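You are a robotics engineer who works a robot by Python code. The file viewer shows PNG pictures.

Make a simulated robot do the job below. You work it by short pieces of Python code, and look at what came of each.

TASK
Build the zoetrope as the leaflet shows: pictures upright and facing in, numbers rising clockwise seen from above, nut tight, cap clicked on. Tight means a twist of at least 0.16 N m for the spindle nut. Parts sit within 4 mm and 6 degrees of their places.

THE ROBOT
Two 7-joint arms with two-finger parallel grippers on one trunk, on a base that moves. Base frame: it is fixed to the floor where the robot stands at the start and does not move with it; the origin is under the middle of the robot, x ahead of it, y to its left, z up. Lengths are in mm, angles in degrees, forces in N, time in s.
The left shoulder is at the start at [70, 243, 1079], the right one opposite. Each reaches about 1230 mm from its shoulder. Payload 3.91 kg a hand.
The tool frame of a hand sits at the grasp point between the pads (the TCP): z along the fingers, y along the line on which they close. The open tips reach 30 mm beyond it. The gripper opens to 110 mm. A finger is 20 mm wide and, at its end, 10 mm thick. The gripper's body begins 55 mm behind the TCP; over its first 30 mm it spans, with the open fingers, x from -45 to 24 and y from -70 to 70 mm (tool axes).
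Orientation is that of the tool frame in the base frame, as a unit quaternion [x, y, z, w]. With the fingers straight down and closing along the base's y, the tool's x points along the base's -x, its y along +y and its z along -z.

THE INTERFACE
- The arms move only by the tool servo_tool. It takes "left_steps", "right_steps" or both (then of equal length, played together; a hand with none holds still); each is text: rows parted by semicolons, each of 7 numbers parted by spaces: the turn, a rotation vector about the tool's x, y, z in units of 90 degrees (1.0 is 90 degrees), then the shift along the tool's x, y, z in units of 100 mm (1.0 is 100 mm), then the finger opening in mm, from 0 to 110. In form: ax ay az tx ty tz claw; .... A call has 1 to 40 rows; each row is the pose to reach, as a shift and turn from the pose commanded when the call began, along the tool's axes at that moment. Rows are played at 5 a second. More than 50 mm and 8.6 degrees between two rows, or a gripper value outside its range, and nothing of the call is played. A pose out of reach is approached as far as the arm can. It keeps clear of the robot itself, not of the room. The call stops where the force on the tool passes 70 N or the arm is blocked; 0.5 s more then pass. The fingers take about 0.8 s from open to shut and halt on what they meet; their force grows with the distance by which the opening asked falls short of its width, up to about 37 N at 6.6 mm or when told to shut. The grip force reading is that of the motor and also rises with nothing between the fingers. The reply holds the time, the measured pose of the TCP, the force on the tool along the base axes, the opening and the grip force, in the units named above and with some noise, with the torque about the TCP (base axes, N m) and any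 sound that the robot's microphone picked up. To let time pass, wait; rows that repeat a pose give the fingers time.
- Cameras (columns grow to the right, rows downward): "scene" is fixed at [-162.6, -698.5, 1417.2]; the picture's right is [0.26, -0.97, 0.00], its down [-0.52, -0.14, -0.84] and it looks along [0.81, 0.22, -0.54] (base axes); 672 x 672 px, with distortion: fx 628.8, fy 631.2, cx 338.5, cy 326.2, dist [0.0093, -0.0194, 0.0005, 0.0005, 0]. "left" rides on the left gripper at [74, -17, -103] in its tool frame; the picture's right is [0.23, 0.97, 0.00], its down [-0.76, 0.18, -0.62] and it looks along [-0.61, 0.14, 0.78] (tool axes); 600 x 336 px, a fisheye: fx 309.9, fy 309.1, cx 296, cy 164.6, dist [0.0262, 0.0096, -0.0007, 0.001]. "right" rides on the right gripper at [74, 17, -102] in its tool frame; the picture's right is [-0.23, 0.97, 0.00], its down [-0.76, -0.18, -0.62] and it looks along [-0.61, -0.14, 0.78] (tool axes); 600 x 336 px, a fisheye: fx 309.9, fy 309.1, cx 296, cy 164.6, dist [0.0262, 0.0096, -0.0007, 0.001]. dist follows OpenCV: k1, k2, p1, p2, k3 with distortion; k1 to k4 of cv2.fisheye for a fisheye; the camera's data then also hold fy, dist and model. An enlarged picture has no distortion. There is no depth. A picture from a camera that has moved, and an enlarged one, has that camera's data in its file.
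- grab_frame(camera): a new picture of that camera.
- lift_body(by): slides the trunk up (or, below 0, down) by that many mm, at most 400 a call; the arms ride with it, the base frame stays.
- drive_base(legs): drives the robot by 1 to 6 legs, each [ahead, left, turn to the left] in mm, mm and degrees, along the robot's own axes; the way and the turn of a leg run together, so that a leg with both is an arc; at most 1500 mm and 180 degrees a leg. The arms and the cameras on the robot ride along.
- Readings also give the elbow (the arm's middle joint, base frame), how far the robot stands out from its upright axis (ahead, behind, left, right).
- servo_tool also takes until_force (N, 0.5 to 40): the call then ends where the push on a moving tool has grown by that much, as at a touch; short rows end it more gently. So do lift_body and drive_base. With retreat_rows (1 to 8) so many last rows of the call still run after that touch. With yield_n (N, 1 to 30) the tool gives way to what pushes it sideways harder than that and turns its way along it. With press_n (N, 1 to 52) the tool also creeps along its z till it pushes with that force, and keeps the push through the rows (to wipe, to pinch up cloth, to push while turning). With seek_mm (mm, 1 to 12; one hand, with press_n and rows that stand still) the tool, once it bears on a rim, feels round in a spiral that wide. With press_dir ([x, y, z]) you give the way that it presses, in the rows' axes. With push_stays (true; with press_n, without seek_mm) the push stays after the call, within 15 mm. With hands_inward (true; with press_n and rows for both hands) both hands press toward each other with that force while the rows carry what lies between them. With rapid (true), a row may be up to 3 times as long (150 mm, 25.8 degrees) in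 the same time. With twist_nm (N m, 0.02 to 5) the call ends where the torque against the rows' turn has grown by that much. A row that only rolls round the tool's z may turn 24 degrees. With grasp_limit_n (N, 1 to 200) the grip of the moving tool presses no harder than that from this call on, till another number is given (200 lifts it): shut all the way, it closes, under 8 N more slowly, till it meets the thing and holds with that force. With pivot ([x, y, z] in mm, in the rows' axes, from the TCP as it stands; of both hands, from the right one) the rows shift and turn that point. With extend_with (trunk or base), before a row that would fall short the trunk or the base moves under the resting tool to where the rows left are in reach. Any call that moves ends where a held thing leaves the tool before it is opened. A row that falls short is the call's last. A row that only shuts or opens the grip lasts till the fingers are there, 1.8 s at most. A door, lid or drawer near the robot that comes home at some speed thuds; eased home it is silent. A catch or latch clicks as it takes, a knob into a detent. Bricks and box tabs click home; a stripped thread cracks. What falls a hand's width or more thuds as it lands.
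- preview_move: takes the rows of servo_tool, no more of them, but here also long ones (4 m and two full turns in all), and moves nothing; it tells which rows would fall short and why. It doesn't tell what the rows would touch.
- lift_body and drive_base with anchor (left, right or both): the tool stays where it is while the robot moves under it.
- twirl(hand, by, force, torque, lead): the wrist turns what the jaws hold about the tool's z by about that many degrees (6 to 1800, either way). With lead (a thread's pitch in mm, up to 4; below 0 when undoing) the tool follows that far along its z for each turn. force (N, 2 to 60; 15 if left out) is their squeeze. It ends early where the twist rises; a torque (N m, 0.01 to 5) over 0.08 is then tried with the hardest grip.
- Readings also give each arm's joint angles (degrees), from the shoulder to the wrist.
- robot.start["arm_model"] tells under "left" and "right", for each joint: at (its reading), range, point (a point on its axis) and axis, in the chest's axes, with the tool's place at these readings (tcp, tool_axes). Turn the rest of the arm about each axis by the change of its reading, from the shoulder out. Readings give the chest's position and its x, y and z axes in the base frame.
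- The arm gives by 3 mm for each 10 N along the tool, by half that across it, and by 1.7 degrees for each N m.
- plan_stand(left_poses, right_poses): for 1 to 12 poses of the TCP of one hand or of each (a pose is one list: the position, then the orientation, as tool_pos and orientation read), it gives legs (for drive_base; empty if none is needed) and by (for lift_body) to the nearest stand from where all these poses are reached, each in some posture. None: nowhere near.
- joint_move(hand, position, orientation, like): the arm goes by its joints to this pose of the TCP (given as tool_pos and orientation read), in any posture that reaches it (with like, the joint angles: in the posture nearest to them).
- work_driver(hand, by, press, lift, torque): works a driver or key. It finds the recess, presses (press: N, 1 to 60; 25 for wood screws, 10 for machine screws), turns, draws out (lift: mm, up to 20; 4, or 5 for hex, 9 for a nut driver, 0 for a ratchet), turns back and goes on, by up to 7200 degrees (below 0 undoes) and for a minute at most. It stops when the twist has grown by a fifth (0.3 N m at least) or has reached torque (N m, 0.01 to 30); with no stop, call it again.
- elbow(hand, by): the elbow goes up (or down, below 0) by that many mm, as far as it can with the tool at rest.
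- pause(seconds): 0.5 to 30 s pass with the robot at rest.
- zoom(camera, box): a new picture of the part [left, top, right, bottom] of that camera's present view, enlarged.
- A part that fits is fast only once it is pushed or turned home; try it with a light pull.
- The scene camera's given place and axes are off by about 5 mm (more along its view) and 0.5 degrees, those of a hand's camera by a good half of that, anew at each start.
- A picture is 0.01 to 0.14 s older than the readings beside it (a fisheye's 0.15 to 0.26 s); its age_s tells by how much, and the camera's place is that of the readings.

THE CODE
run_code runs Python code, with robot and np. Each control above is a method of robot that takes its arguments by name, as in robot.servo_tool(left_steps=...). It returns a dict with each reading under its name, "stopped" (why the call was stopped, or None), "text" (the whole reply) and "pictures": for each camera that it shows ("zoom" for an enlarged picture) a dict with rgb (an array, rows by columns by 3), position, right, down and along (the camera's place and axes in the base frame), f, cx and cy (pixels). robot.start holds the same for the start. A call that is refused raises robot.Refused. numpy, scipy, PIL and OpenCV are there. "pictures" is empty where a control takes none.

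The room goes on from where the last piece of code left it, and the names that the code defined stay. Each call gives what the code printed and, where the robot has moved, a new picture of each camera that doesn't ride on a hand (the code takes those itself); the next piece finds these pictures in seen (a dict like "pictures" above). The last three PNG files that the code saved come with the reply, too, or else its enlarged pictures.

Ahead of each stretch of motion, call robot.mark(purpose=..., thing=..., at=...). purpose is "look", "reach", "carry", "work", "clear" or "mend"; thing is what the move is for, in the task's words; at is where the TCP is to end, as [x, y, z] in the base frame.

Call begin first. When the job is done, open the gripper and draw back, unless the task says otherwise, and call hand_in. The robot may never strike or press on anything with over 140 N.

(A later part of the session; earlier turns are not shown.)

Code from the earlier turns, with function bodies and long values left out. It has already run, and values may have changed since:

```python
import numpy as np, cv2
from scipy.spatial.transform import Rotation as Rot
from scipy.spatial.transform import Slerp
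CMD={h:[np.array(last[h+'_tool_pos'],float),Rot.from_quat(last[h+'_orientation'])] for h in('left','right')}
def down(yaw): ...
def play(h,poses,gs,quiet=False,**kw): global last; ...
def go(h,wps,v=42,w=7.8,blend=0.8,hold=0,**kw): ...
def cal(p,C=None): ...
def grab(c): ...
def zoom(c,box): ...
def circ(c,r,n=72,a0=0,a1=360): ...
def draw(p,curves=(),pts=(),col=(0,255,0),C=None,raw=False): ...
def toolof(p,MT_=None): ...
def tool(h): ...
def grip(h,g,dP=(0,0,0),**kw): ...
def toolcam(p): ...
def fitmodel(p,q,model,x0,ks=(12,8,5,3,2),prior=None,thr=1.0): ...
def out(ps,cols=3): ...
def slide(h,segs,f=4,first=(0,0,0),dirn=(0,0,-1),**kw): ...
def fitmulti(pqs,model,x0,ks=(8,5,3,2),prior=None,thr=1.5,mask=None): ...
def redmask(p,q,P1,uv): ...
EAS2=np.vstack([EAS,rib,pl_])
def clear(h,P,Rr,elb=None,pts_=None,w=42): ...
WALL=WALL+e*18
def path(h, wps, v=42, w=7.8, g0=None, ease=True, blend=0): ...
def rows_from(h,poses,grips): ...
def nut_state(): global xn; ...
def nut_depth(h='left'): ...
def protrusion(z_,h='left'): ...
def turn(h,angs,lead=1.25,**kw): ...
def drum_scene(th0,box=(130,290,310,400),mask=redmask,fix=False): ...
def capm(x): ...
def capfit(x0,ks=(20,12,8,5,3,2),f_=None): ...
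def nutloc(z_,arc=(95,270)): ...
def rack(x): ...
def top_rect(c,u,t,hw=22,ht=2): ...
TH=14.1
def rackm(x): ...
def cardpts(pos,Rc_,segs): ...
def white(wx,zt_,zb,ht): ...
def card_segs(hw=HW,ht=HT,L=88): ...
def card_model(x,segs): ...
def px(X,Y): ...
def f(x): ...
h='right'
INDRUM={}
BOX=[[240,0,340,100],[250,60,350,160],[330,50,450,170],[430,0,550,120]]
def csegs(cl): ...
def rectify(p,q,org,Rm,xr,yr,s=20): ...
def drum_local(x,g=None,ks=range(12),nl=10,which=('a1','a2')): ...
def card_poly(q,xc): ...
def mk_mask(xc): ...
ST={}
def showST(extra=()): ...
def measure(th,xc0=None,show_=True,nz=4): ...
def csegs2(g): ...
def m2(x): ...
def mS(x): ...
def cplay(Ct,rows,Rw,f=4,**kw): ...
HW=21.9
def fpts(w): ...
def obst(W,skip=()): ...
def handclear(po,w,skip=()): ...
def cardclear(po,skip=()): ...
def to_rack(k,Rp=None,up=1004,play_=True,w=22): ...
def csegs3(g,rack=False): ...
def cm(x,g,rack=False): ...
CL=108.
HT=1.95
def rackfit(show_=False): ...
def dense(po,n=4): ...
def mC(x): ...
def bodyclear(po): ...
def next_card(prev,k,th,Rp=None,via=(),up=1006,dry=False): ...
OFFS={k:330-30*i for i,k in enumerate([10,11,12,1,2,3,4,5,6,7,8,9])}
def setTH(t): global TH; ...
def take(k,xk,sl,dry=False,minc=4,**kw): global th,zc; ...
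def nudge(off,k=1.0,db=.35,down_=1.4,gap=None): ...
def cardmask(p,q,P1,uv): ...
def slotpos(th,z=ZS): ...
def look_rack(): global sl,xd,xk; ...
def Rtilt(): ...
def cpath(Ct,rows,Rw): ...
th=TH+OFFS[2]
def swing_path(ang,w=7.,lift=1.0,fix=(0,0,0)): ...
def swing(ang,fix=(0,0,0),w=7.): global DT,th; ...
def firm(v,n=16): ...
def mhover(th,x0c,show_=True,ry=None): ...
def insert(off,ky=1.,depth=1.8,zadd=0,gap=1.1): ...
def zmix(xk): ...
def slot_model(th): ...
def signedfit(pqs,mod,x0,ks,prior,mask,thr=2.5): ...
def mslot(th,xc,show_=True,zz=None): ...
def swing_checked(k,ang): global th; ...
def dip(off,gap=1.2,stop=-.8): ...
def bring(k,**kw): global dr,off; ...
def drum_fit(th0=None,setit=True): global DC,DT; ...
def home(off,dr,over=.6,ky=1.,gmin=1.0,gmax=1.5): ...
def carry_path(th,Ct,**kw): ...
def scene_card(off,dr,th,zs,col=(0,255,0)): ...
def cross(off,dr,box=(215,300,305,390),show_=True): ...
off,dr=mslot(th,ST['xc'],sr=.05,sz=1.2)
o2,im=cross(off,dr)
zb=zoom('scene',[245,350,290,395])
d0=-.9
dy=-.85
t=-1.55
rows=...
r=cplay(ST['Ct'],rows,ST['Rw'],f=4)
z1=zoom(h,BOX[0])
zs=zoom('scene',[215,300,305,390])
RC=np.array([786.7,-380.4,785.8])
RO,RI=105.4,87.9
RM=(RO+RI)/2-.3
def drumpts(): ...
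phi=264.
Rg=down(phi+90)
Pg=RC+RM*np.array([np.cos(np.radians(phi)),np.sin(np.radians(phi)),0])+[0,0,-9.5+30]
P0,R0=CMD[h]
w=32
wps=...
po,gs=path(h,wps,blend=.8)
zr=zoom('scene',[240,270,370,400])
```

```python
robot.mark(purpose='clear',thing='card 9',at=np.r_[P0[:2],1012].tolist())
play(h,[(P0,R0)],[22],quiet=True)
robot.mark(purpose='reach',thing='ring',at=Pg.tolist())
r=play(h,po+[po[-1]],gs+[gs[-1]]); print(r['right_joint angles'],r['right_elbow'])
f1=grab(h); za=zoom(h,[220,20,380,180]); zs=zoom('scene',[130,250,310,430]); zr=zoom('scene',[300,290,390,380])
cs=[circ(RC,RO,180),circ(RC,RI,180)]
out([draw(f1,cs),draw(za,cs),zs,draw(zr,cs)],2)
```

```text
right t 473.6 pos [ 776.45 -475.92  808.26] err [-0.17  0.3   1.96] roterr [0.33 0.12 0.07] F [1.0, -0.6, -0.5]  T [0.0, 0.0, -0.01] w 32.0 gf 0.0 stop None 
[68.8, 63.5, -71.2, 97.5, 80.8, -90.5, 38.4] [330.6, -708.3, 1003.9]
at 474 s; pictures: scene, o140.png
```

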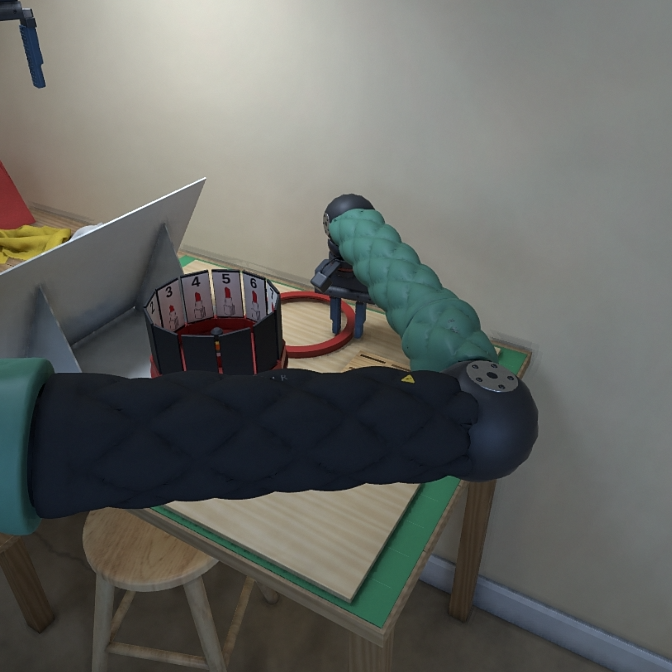

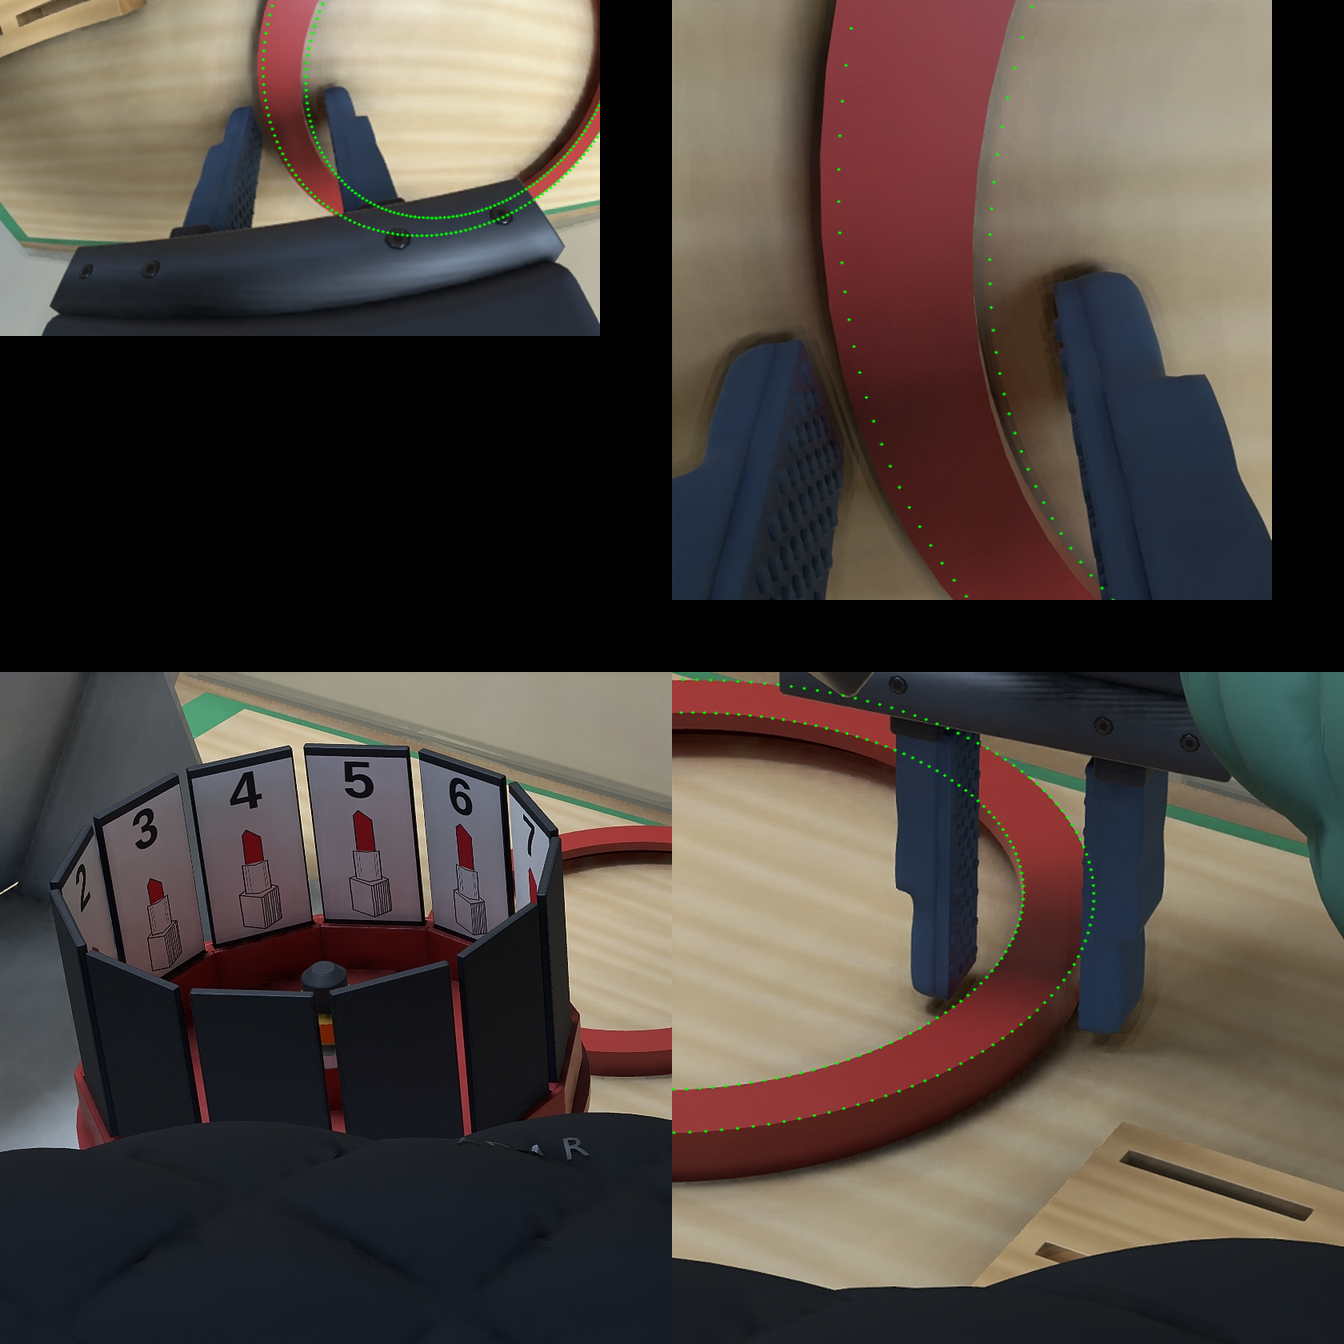

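```python
RBOX=[[230,0,380,150],[470,40,600,170]]
def ring_model(x,ro=None,ri=None,a=(0,360),n=180):
    t=np.radians(np.linspace(a[0],a[1],n,endpoint=False)); o=[[],[]]
    for r_ in(ro or RO,ri or RI):
        for k,d in enumerate((0,.0005)): o[k].append(np.c_[r_*np.cos(t+d),r_*np.sin(t+d),0*t])
    Rm=Rot.from_rotvec([x[3],x[4],0],degrees=True); return x[:3]+Rm.apply(np.vstack(o[0])),x[:3]+Rm.apply(np.vstack(o[1]))
zz=[zoom(h,b) for b in RBOX]; qq=[toolcam(z_) for z_ in zz]; P,Rr=toolof(zz[0]); x0=np.r_[Rr.inv().apply(RC-P),0,0]
def rmask(p,q,P1,uv): return (P1[:,0]>-22)|(P1[:,1]>120)
xr,q_=fitmulti(list(zip(zz,qq)),ring_model,x0+[0,-1.5,0,0,0],ks=(14,10,6,4,3),prior=lambda y:firm(y[3:5]/.1),mask=rmask); print('ring in tool',xr.round(2),q_,'exp',x0.round(1))
# cards' tops from the scene
xd,im=drum_fit(); zt=zoom('scene',[140,245,295,400]); qt=cal(zt); LEAN={}; cur=[]
for k,t_ in INDRUM.items():
    Rw=Rtilt()*down(t_+90); base=slotpos(t_,848); cy=(qt['position']-base)@Rw.apply([0,1,0]); cx=(qt['position']-base)@Rw.apply([1,0,0])
    def mod(x):
        sg=np.sign(cy); segs=[((-HW+2,-sg*(HT-.5),0),(HW-2,-sg*(HT-.5),0),12),((-HW+2,sg*HT,.5),(HW-2,sg*HT,.5),12)]+([((-19,2.1,3.96),(19,2.1,3.96),12)] if cy>200 else [])
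        return cardpts(base+Rw.apply([0,x[0],-CL+x[1]]),Rw,segs)
    best=[]
    for y0 in(-3,-1.5,0,1.5,3):
        x,q_=fitmodel(zt,qt,mod,[y0,0],ks=(3,2),thr=1.2,prior=lambda y:firm(y[1]/.1)); best.append((q_[1]-12*q_[0],x,q_))
    best.sort(key=lambda b:-b[0]); _,x,q_=best[0]; LEAN[k]=x[0]; print(k,'theta %.0f'%(t_%360),'top inward %.1f'%x[0],q_); cur.append(mod(x)[0])
big=cv2.resize(draw(zt,cur),None,fx=1.8,fy=1.8,interpolation=cv2.INTER_CUBIC)
out([big],1); out([draw(q_,[ring_model(xr)[0]],raw=True) for q_ in qq],2)
```

```text
ring in tool [-0.21 93.91 22.36  0.21 -0.1 ] (0.32, 89, 92) exp [-0.4 95.9 23.   0.   0. ]
drum [ 547.54 -332.11  251.37   -1.25   -0.26   -0.02] (0.44, 26, 32)
10 theta 222 top inward 0.3 (0.67, 21, 24)
11 theta 192 top inward 0.5 (0.46, 24, 24)
12 theta 162 top inward 0.6 (0.55, 21, 24)
1 theta 132 top inward 0.5 (0.26, 23, 24)
2 theta 102 top inward -0.4 (0.46, 28, 36)
3 theta 72 top inward -0.6 (0.31, 36, 36)
4 theta 42 top inward -0.5 (0.36, 36, 36)
5 theta 12 top inward -0.6 (0.35, 36, 36)
6 theta 342 top inward -0.5 (0.37, 36, 36)
7 theta 312 top inward -0.4 (0.28, 35, 36)
8 theta 282 top inward 0.2 (0.3, 21, 24)
9 theta 252 top inward 0.7 (0.53, 18, 24)
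at 474 s; pictures: o141.png, o142.png
```

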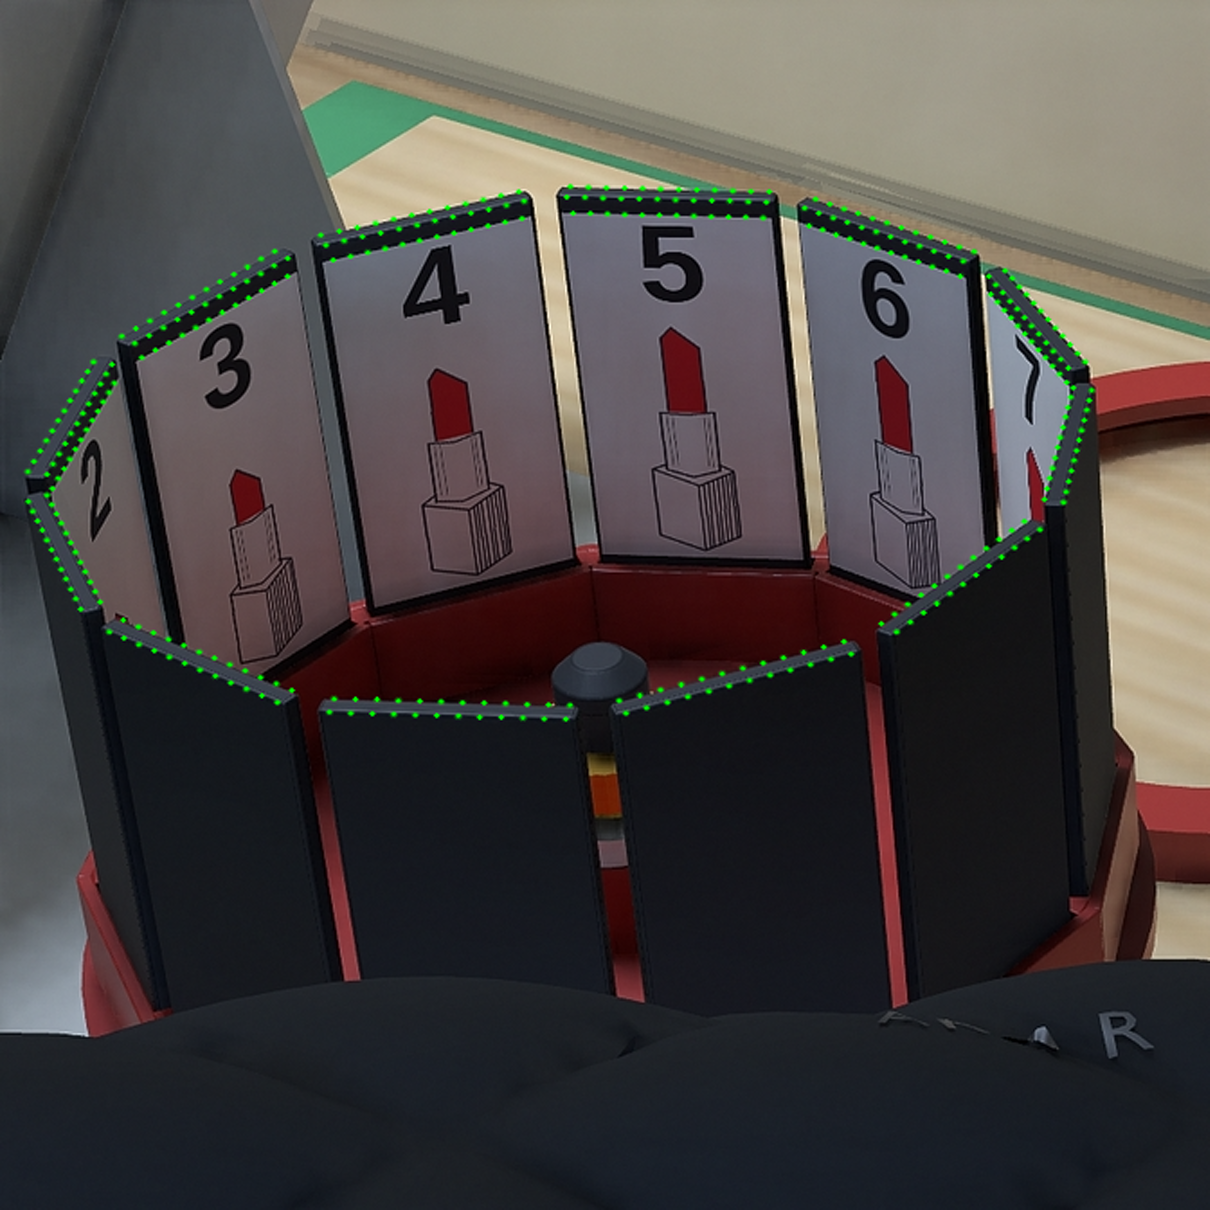

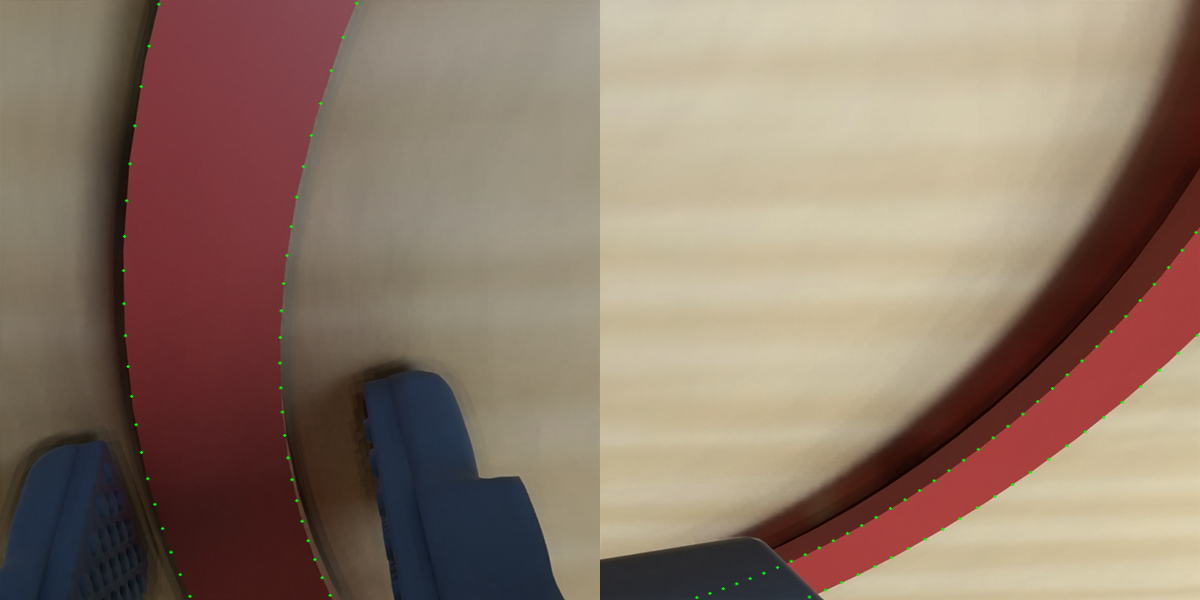

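```python
dP=CMD[h][1].apply([0,-2.3,1.5]); robot.mark(purpose='reach',thing='ring',at=(CMD[h][0]+dP).tolist())
r=grip(h,0,dP)
P0,R0=CMD[h]
RTOP=np.array([547.6,-331.8,960.3])
robot.mark(purpose='carry',thing='ring',at=(P0+RTOP-RC).tolist())
r=go(h,[(P0+[0,0,10],R0,0,7),(P0+[0,0,40],R0,0,16)],blend=.3,hold=1)
zz=[zoom(h,b) for b in RBOX]; qq=[toolcam(z_) for z_ in zz]
xr,q_=fitmulti(list(zip(zz,qq)),ring_model,[0,96.3,21,0,0],ks=(14,10,6,4,3),prior=lambda y:firm(y[3:5]/3),mask=lambda p,q,P1,uv:(P1[:,0]>14)|(P1[:,1]>120)); print('ring in tool',xr.round(2),q_)
zs=zoom('scene',[235,240,385,390])
P,Rr=tool(h)
out([draw(q_,[ring_model(xr)[0]],raw=True) for q_ in qq]+[draw(zs,[P+Rr.apply(ring_model(xr)[0])])],3)
```

```text
right t 474.4 pos [ 777.3  -476.73  805.34] err [0.91 1.78 0.54] roterr [0.26 0.15 0.07] F [-0.1, -0.3, 0.1]  T [-0.02, -0.08, -0.07] w 15.9 gf 37.0 stop None 
right t 475.7 pos [ 777.41 -476.08  845.47] err [1.02 2.43 0.67] roterr [0.21 0.23 0.18] F [0.1, -0.8, -1.3]  T [-0.12, 0.03, 0.01] w 15.9 gf 37.0 stop None 
ring in tool [ 1.48 96.24 20.85  0.35 -0.22] (0.23, 73, 74)
at 476 s; pictures: scene, o143.png
```

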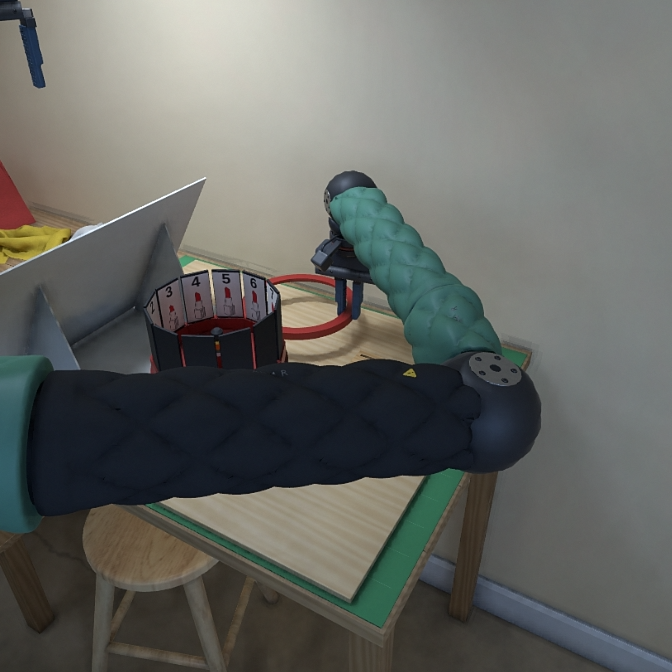

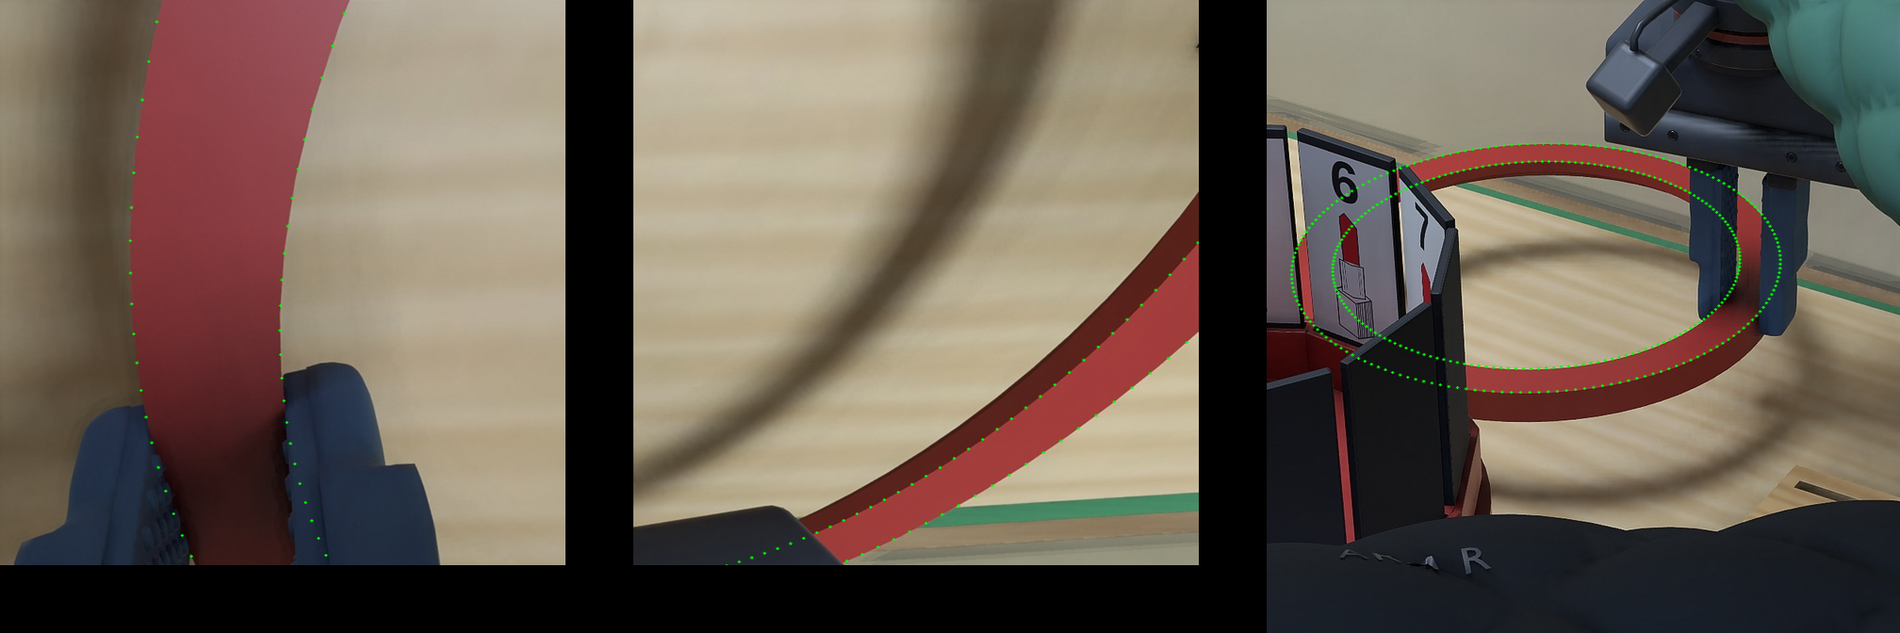

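```python
Rs=down(266.5+90); Ph=RTOP+[0,0,18]-Rs.apply(xr[:3]); P0,R0=CMD[h]
wps=[(np.r_[P0[:2],985],R0,0,30),(np.r_[P0[0]-30,P0[1]+6,1020],R0,0,30),(Ph+[12,-2,21],Rs,0,30),(Ph,Rs,0,11)]
po,gs=path(h,wps,blend=.9)
RP=np.vstack([circ([0,0,z],RO,72) for z in(0,14)])+xr[:3]
ob=np.vstack([EAS2,WALL]); from scipy.spatial import cKDTree; T_=cKDTree(ob)
cc=[min(obst(P+Rr.apply(RP)) for P,Rr in d) for d in dense(po)]; ec=[round(T_.query(P+Rr.apply(RP))[0].min()) for P,Rr in po]
print(len(po),'cards',cc,'easel',ec,'body',bodyclear(po)); pv=robot.preview_move(right_steps=rows_from(h,po,gs))['text']; print(pv[:200])
if min(cc)>=6 and min(ec)>25 and 'every row' in pv:
    r=play(h,po+[po[-1]]*2,gs+[0,0])
    f1=grab(h); zs=zoom('scene',[125,225,315,415]); fl=zoom('left',[280,80,420,220])
    out([f1,zs,fl],2)
```

```text
17 cards [44, 41, 41, 41, 41, 32, 24, 24, 29, 29, 29, 29, 29, 27, 20, 13, 12] easel [50, 55, 55, 55, 56, 65, 76, 73, 74, 75, 76, 77, 78, 80, 84, 89, 90] body [64, 65, 75, 93, 94, 102, 121, 142, 128, 121, 119, 119, 119, 116, 109, 101, 98]
every row is in reach
right t 479.6 pos [ 544.48 -428.95 1001.28] err [ 1.28 -1.    2.13] roterr [-0.03  0.06  0.19] F [-0.2, -0.2, -1.2] [0.56, 0.11, -1.13] T [-0.06, -0.02, 0.03] w 15.9 gf 36.9 stop None
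at 480 s; pictures: scene, o144.png
```

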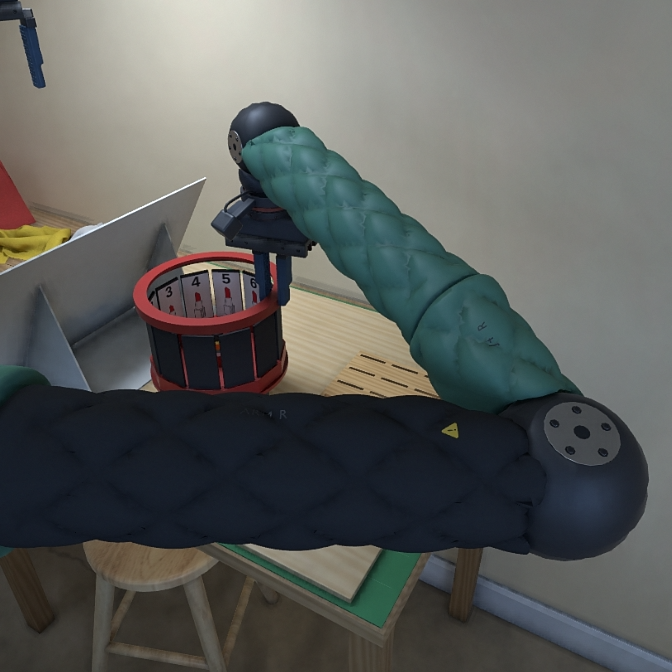

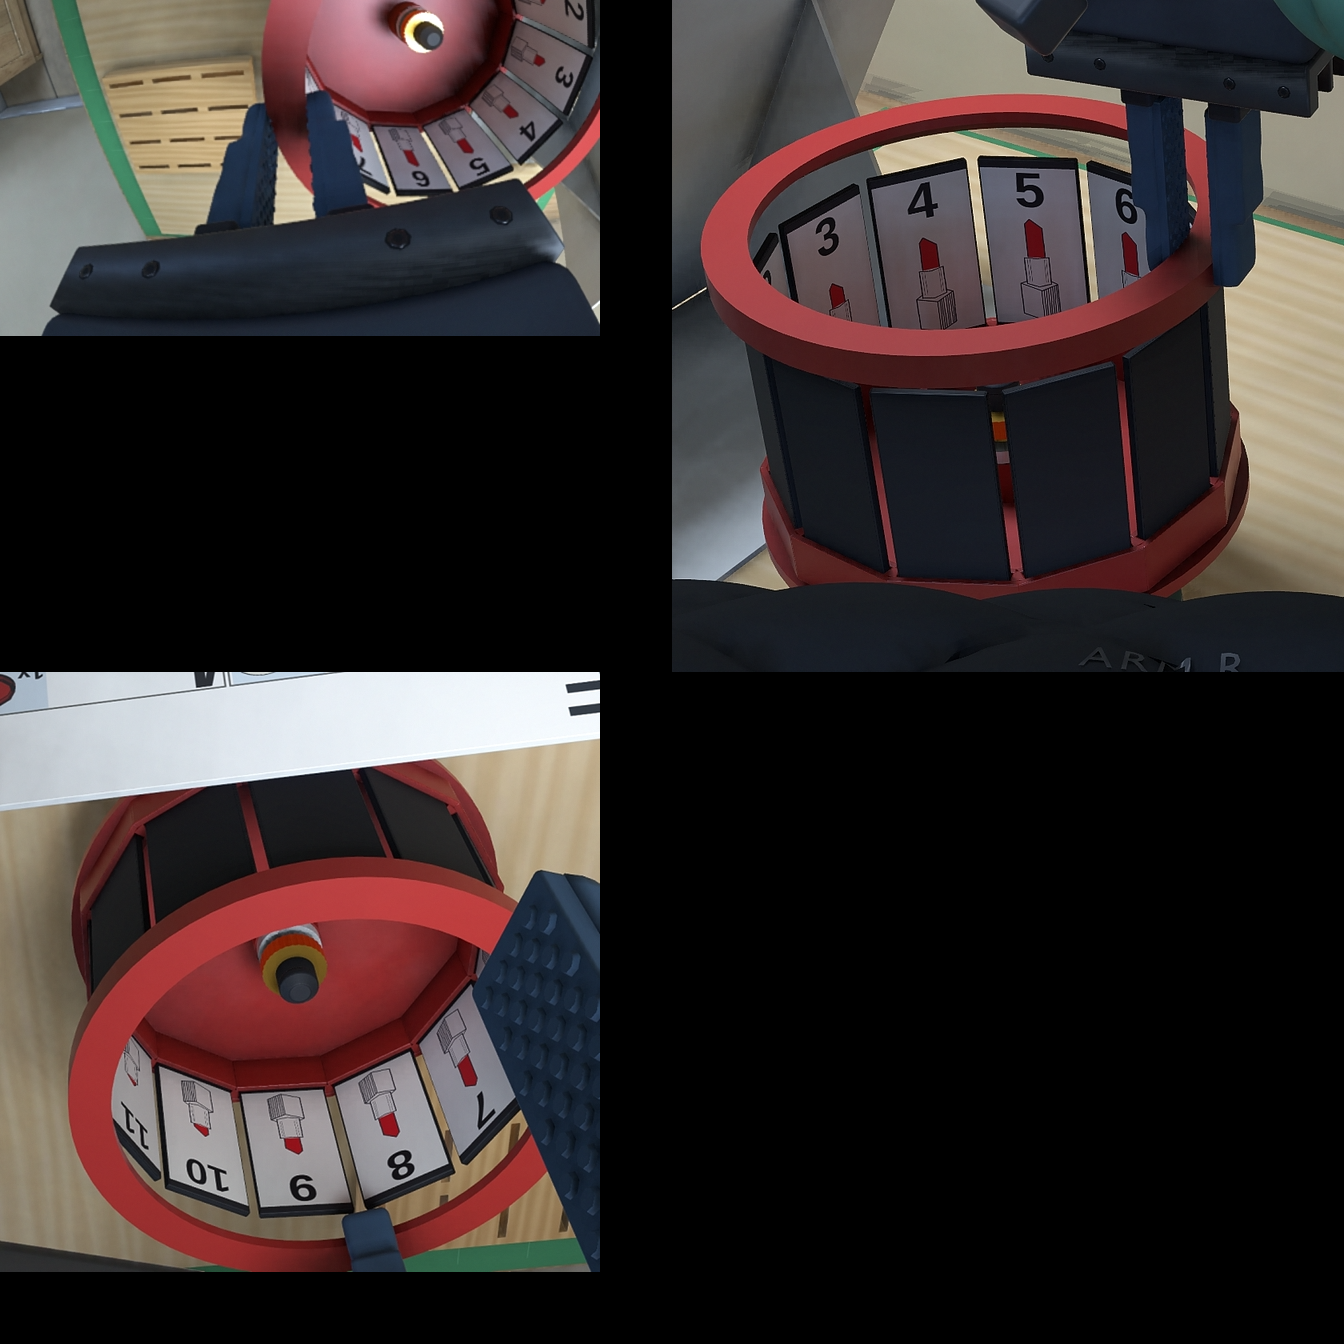

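```python
def ring_hand(th):
    global xr
    zz=[zoom(h,b) for b in RBOX]; qq=[toolcam(z_) for z_ in zz]
    xr,q_=fitmulti(list(zip(zz,qq)),ring_model,xr,ks=(5,4,3),prior=lambda y:firm((y-xr)/np.array([1,1,1,1,1])),mask=lambda p,q,P1,uv:(P1[:,0]>14)|(P1[:,1]>120)); print('ring in tool',xr.round(2),q_)
    zd=[zoom(h,b) for b in([330,50,450,170],[420,0,540,120])]; qd=[toolcam(z_) for z_ in zd]; P,Rr=toolof(zd[0])
    x0=np.r_[Rr.inv().apply(slotpos(th)-P),(Rr.inv()*Rtilt()*down(th+90)).as_euler('xyz',degrees=True)]; A,B,C_,tag=slot_model(th)
    def mod(x):
        Rm=Rot.from_euler('xyz',x[3:6],degrees=True); return x[:3]+Rm.apply(A),x[:3]+Rm.apply(B),x[:3]+Rm.apply(C_)
    best=[]
    for d in([0,0,0],[2,0,0],[-2,0,0],[0,2,0],[0,-2,0]):
        xs,qs=signedfit(list(zip(zd,qd)),mod,x0+np.r_[d,0,0,0],(14,10,8,5,4,3),lambda y:np.r_[firm((y[3:5]-x0[3:5])/.05),firm((y[2]-x0[2])/1.2),firm((y[5]-x0[5])/.5)],lambda p,q,idx,uv:np.isin(tag[idx],[1,2,3,4,5,6])); best.append((qs[1]-30*qs[0],xs,qs))
    best.sort(key=lambda b:-b[0]); _,xs,qs=best[0]; print('slot',xs.round(2),qs,'exp',x0.round(1))
    Rm=Rot.from_euler('xyz',xs[3:],degrees=True); rel_=Rtilt()*down(th+90); c=slotpos(th)+rel_.apply(Rm.inv().apply(xr[:3]-xs[:3]))
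    print('ring centre by the hand camera',c.round(2)); return c,[draw(q,[mod(xs)[0]],raw=True) for q in qd]
c_h,ims=ring_hand(TH+OFFS[9])
qs=cal(zs); vd=c_h-qs['position']; vd/=np.linalg.norm(vd)
xsn,q_=fitmulti([(zs,qs)],ring_model,np.r_[c_h,0,0],ks=(8,5,3,2),prior=lambda y:firm(((y[:3]-c_h)@vd)/.3),mask=redmask); print('scene',xsn.round(2),q_)
out(ims+[draw(zs,[ring_model(xsn)[0]])],3)
```

```text
ring in tool [ 1.47 96.25 20.93  0.27 -0.26] (0.29, 72, 73)
slot [ 24.69   7.09 131.19  -0.04  -0.06  14.65] (0.29, 61, 61) exp [ 25.8   8.3 131.1  -0.   -0.1  14.7]
ring centre by the hand camera [ 547.56 -331.59  980.39]
scene [ 547.88 -331.69  980.28   -0.28   -0.06] (0.31, 288, 293)
at 480 s; pictures: o145.png
```

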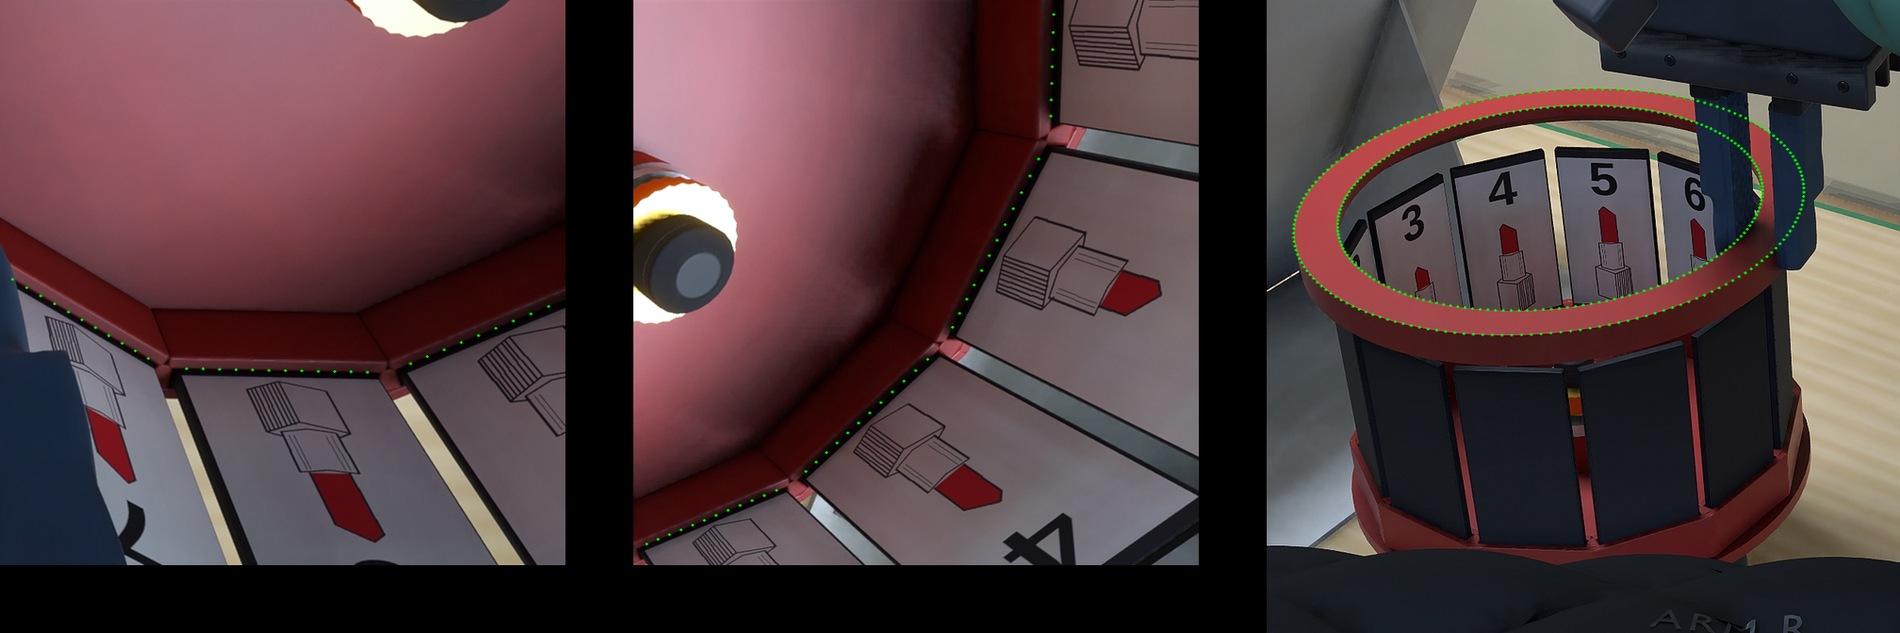

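```python
r=slide(h,[(8,3),(4,1.4),(5,2.5),(8,1.1)],f=3.5)
last=robot.pause(seconds=0.5); print(last.get('right_mean force'))
zs=zoom('scene',[125,225,315,415]); fl=zoom('left',[280,80,420,220]); qs=cal(zs)
c0=np.array([547.7,-331.6,980.3-r['went']])
xsn,q_=fitmulti([(zs,qs)],ring_model,np.r_[c0,0,0],ks=(8,5,3,2),prior=lambda y:firm((y[:2]-c0[:2])@vd[:2]/.3),mask=redmask); print('scene',xsn.round(2),q_)
out([draw(zs,[ring_model(xsn)[0]]),fl,grab(h)],3)
```

```text
went 18.6 of 25.0 right t 483.0 pos [ 543.55 -427.47  980.52] err [ 0.35  0.48 -0.02] roterr [-0.03  0.03  0.19] F [-1.3, 0.9, -0.5]  T [-0.02, 0.01, -0.03] w 15.9 gf 37.2 stop stopped in row 14 (right hand): the force on the tool changed by as much as was asked; the 
[-0.04, -0.43, -0.09]
scene [ 547.55 -331.22  960.44    0.13   -0.05] (0.24, 285, 287)
at 484 s; pictures: scene, o146.png
```

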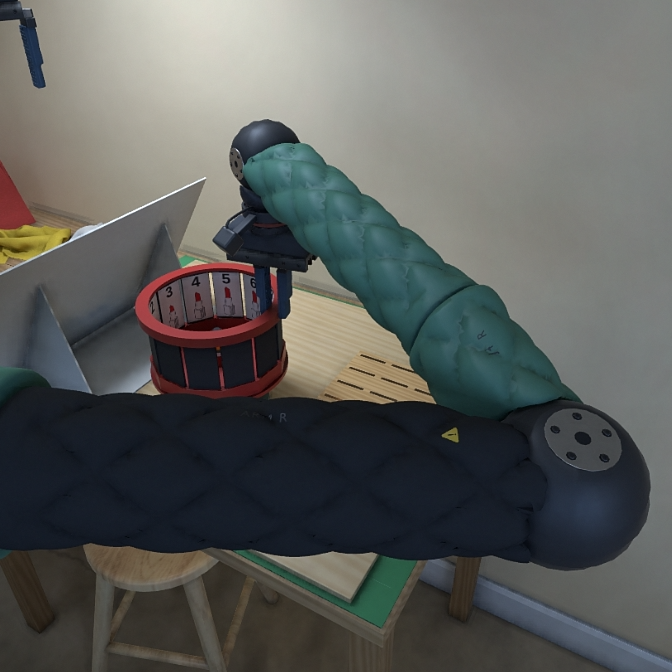

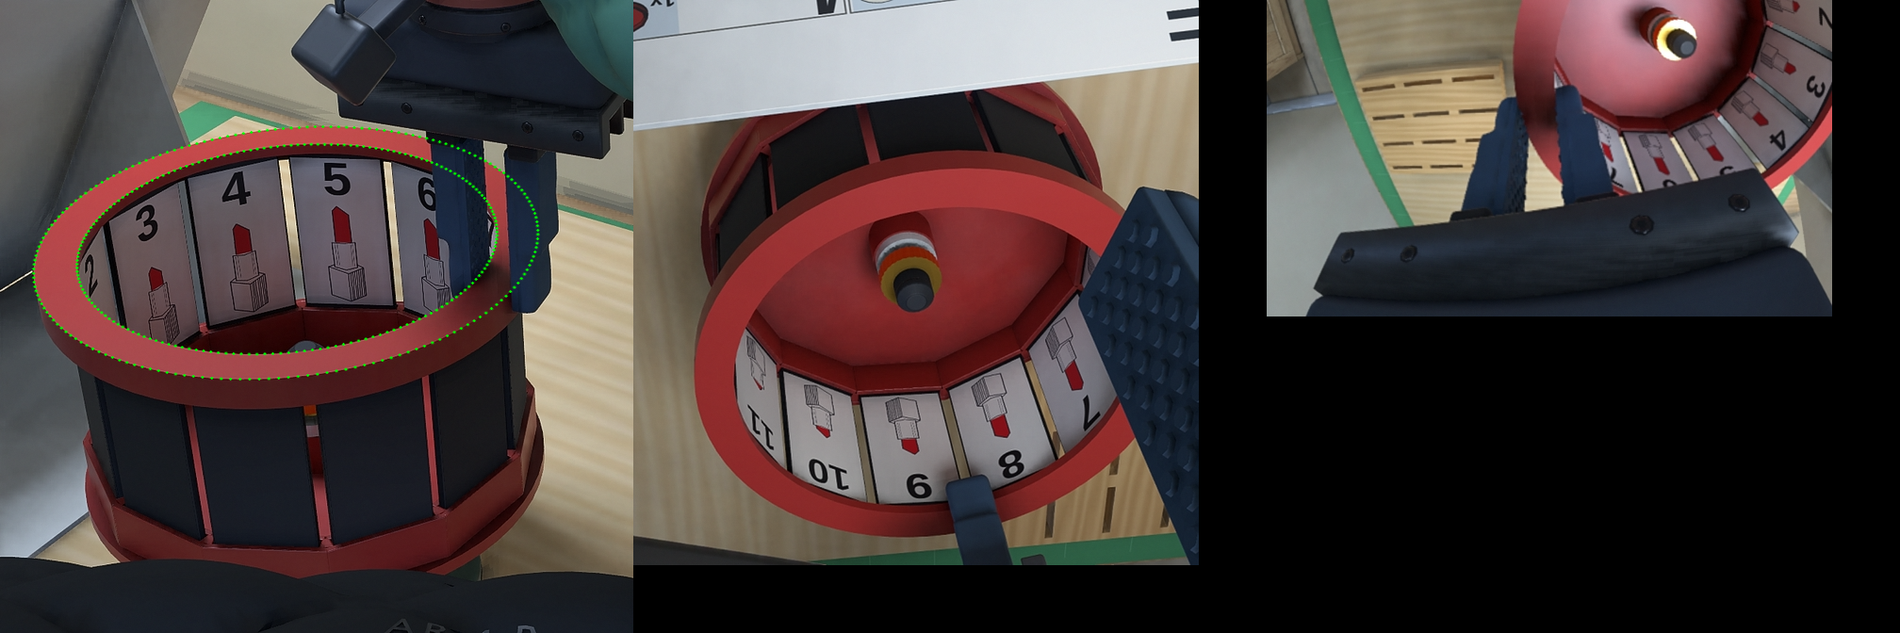

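```python
P0,R0=CMD[h]; Pe=np.array([530,-600,1070.])
wps=[(P0+[0,0,42],R0,34,20),(Pe,R0,34,42)]
po,gs=path(h,wps,blend=.8); pv=robot.preview_move(right_steps=rows_from(h,po,gs))['text']; print(len(po),np.array([p[0] for p in po]).round().tolist(),pv[:200])
robot.mark(purpose='clear',thing='ring',at=Pe.tolist())
play(h,[(P0,R0)],[34],quiet=True)
gs=[34 if p[0][2]<1025 else 110 for p in po]
r=play(h,po,gs)
zs=zoom('scene',[120,240,320,440]); fl=zoom('left',[280,80,420,220]); qs=cal(zs)
xsn,q_=fitmulti([(zs,qs)],ring_model,xsn,ks=(8,5,3,2),prior=lambda y:firm((y[:2]-c0[:2])@vd[:2]/.3),mask=redmask); print('ring',xsn.round(2),q_)
out([zs,fl,grab('right'),grab('left')],2)
```

```text
8 [[543.0, -428.0, 987.0], [543.0, -428.0, 1005.0], [542.0, -439.0, 1022.0], [540.0, -472.0, 1035.0], [537.0, -511.0, 1046.0], [534.0, -551.0, 1056.0], [531.0, -587.0, 1066.0], [530.0, -600.0, 1070.0]] every row is in reach
right t 486.2 pos [ 529.2  -598.19 1067.21] err [-0.8   1.81 -2.79] roterr [ 0.35  0.17 -0.05] F [0.4, 1.3, 0.2]  T [0.01, 0.02, -0.01] w 110.0 gf 0.1 stop None 
ring [ 547.55 -330.67  960.61    0.04    0.03] (0.26, 352, 355)
at 486 s; pictures: scene, o147.png
```

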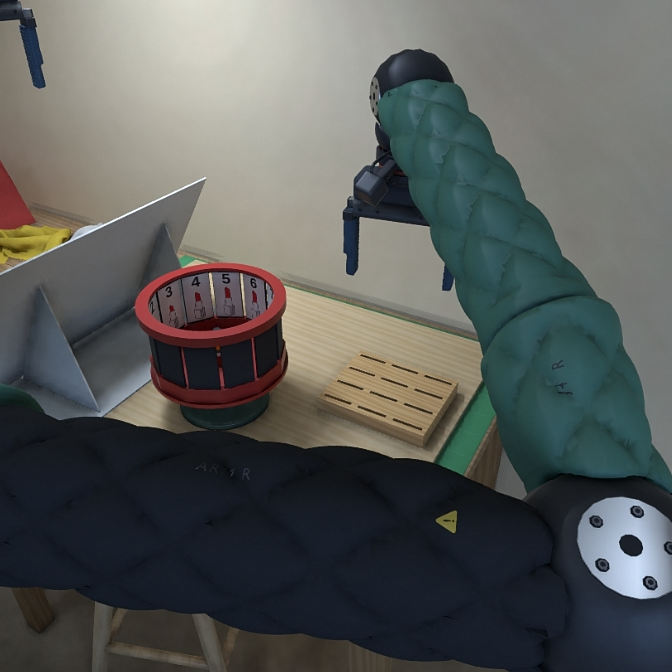

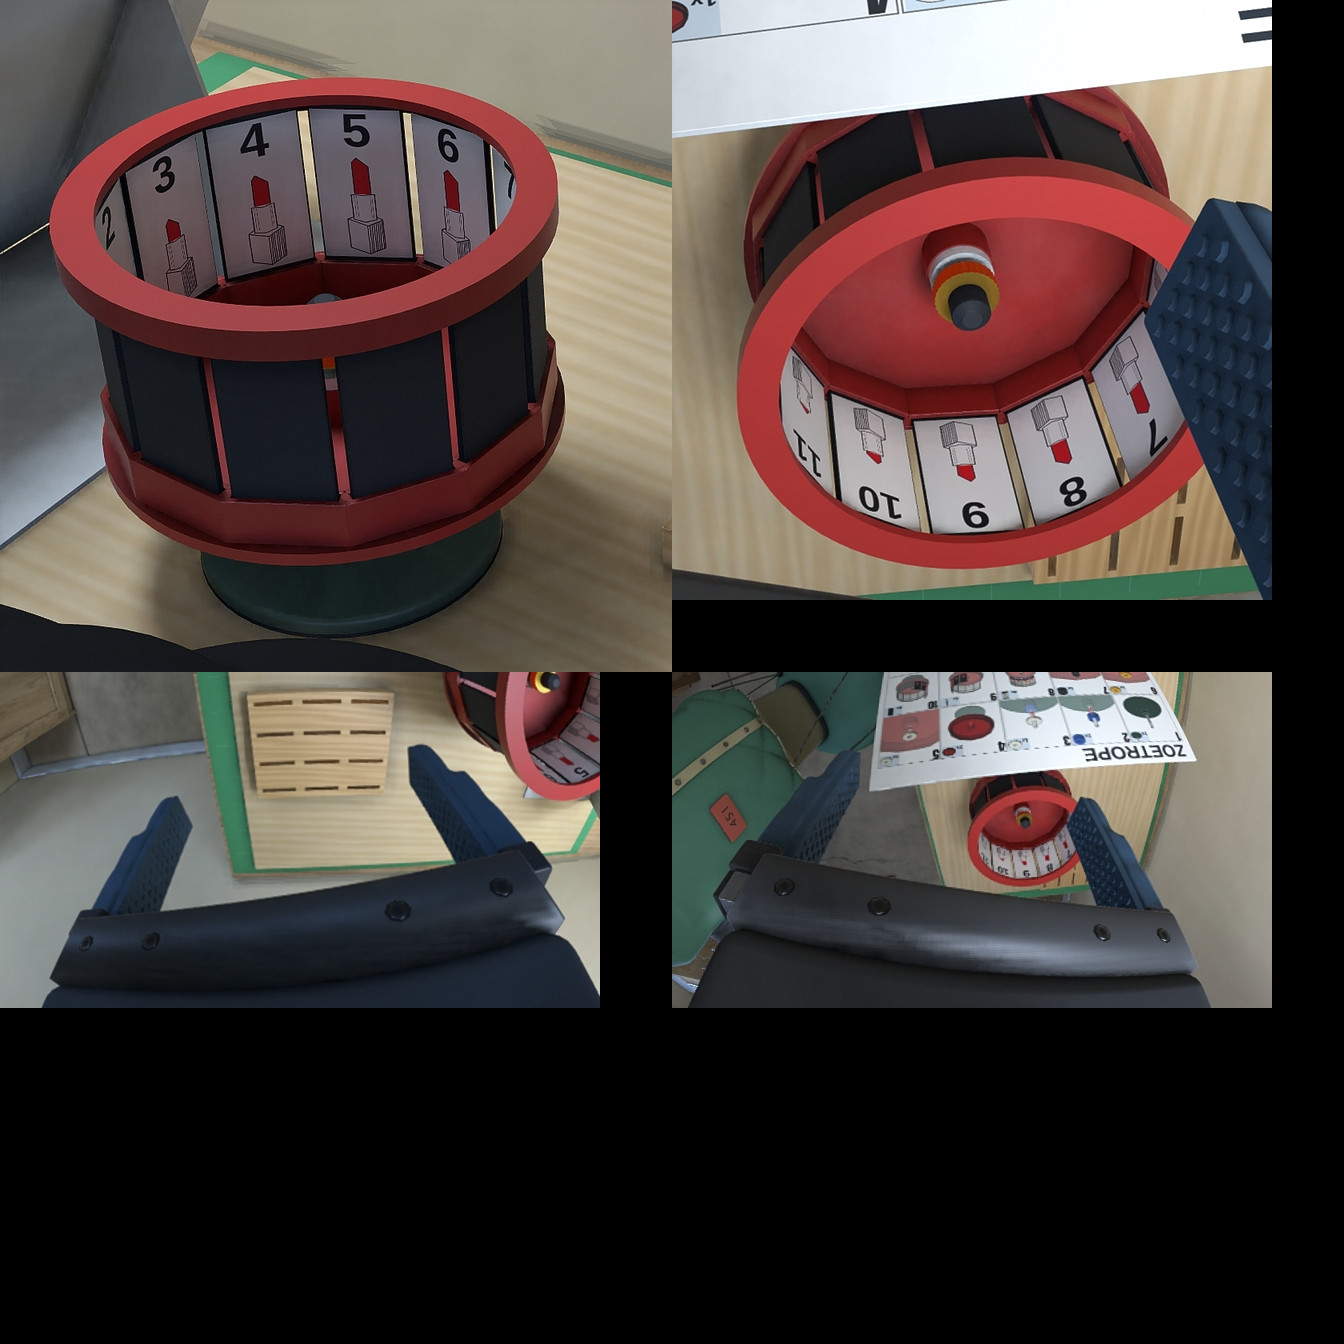

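```python
s0=robot.start['pictures']['scene']; s1=grab('scene')
zc_=zoom('left',[325,125,375,175])
out([s0['rgb'],s1,zc_],3)
print(last['left_width'],last['right_width'],last['left_tool_pos'],last['right_tool_pos'])
```

```text
109.8 110.0 [549.1, -55.6, 1250.0] [529.2, -600.2, 1066.7]
at 486 s; pictures: o148.png
```

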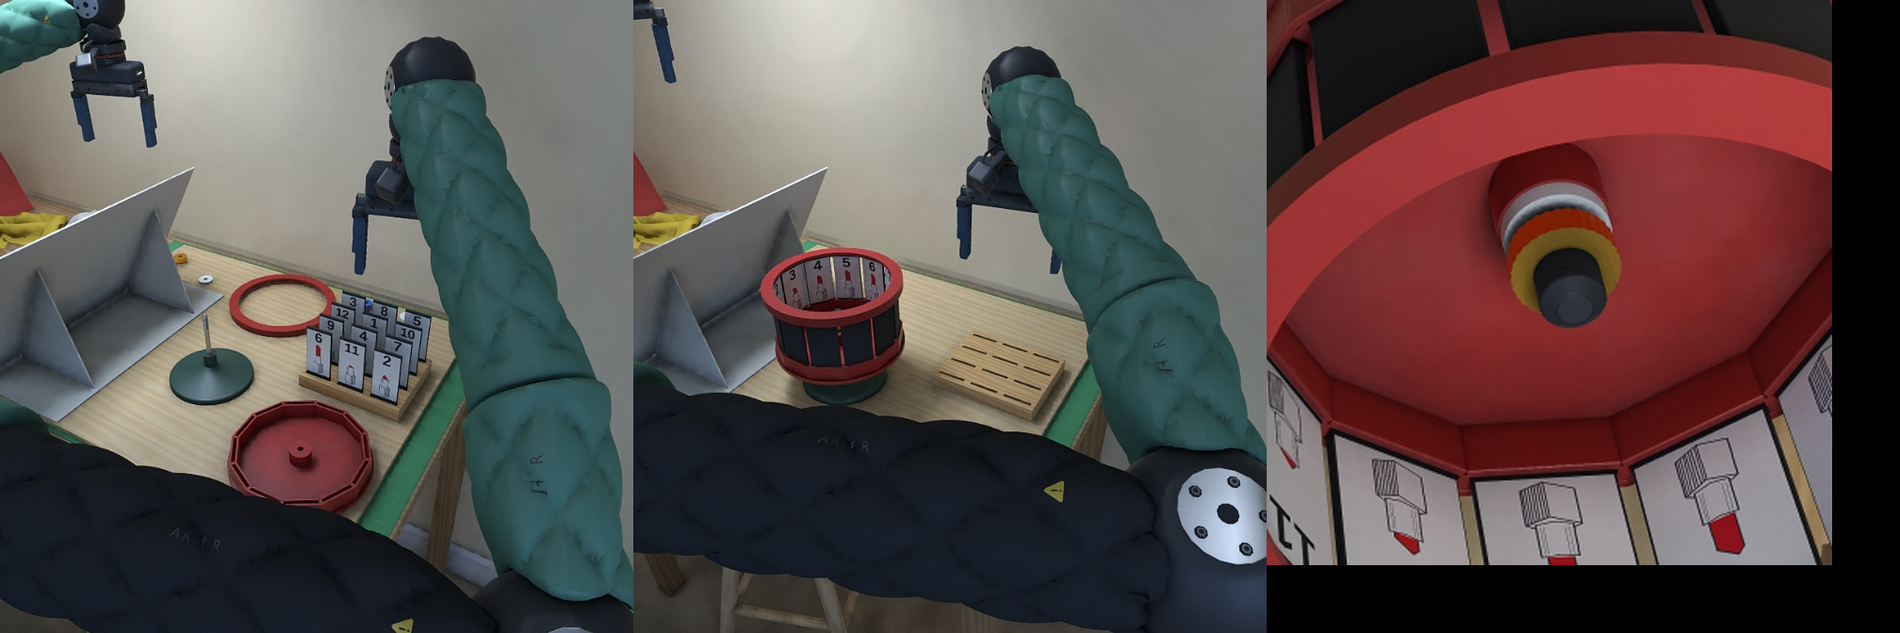

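Request:
hand_in()

```text
Handed in.
```

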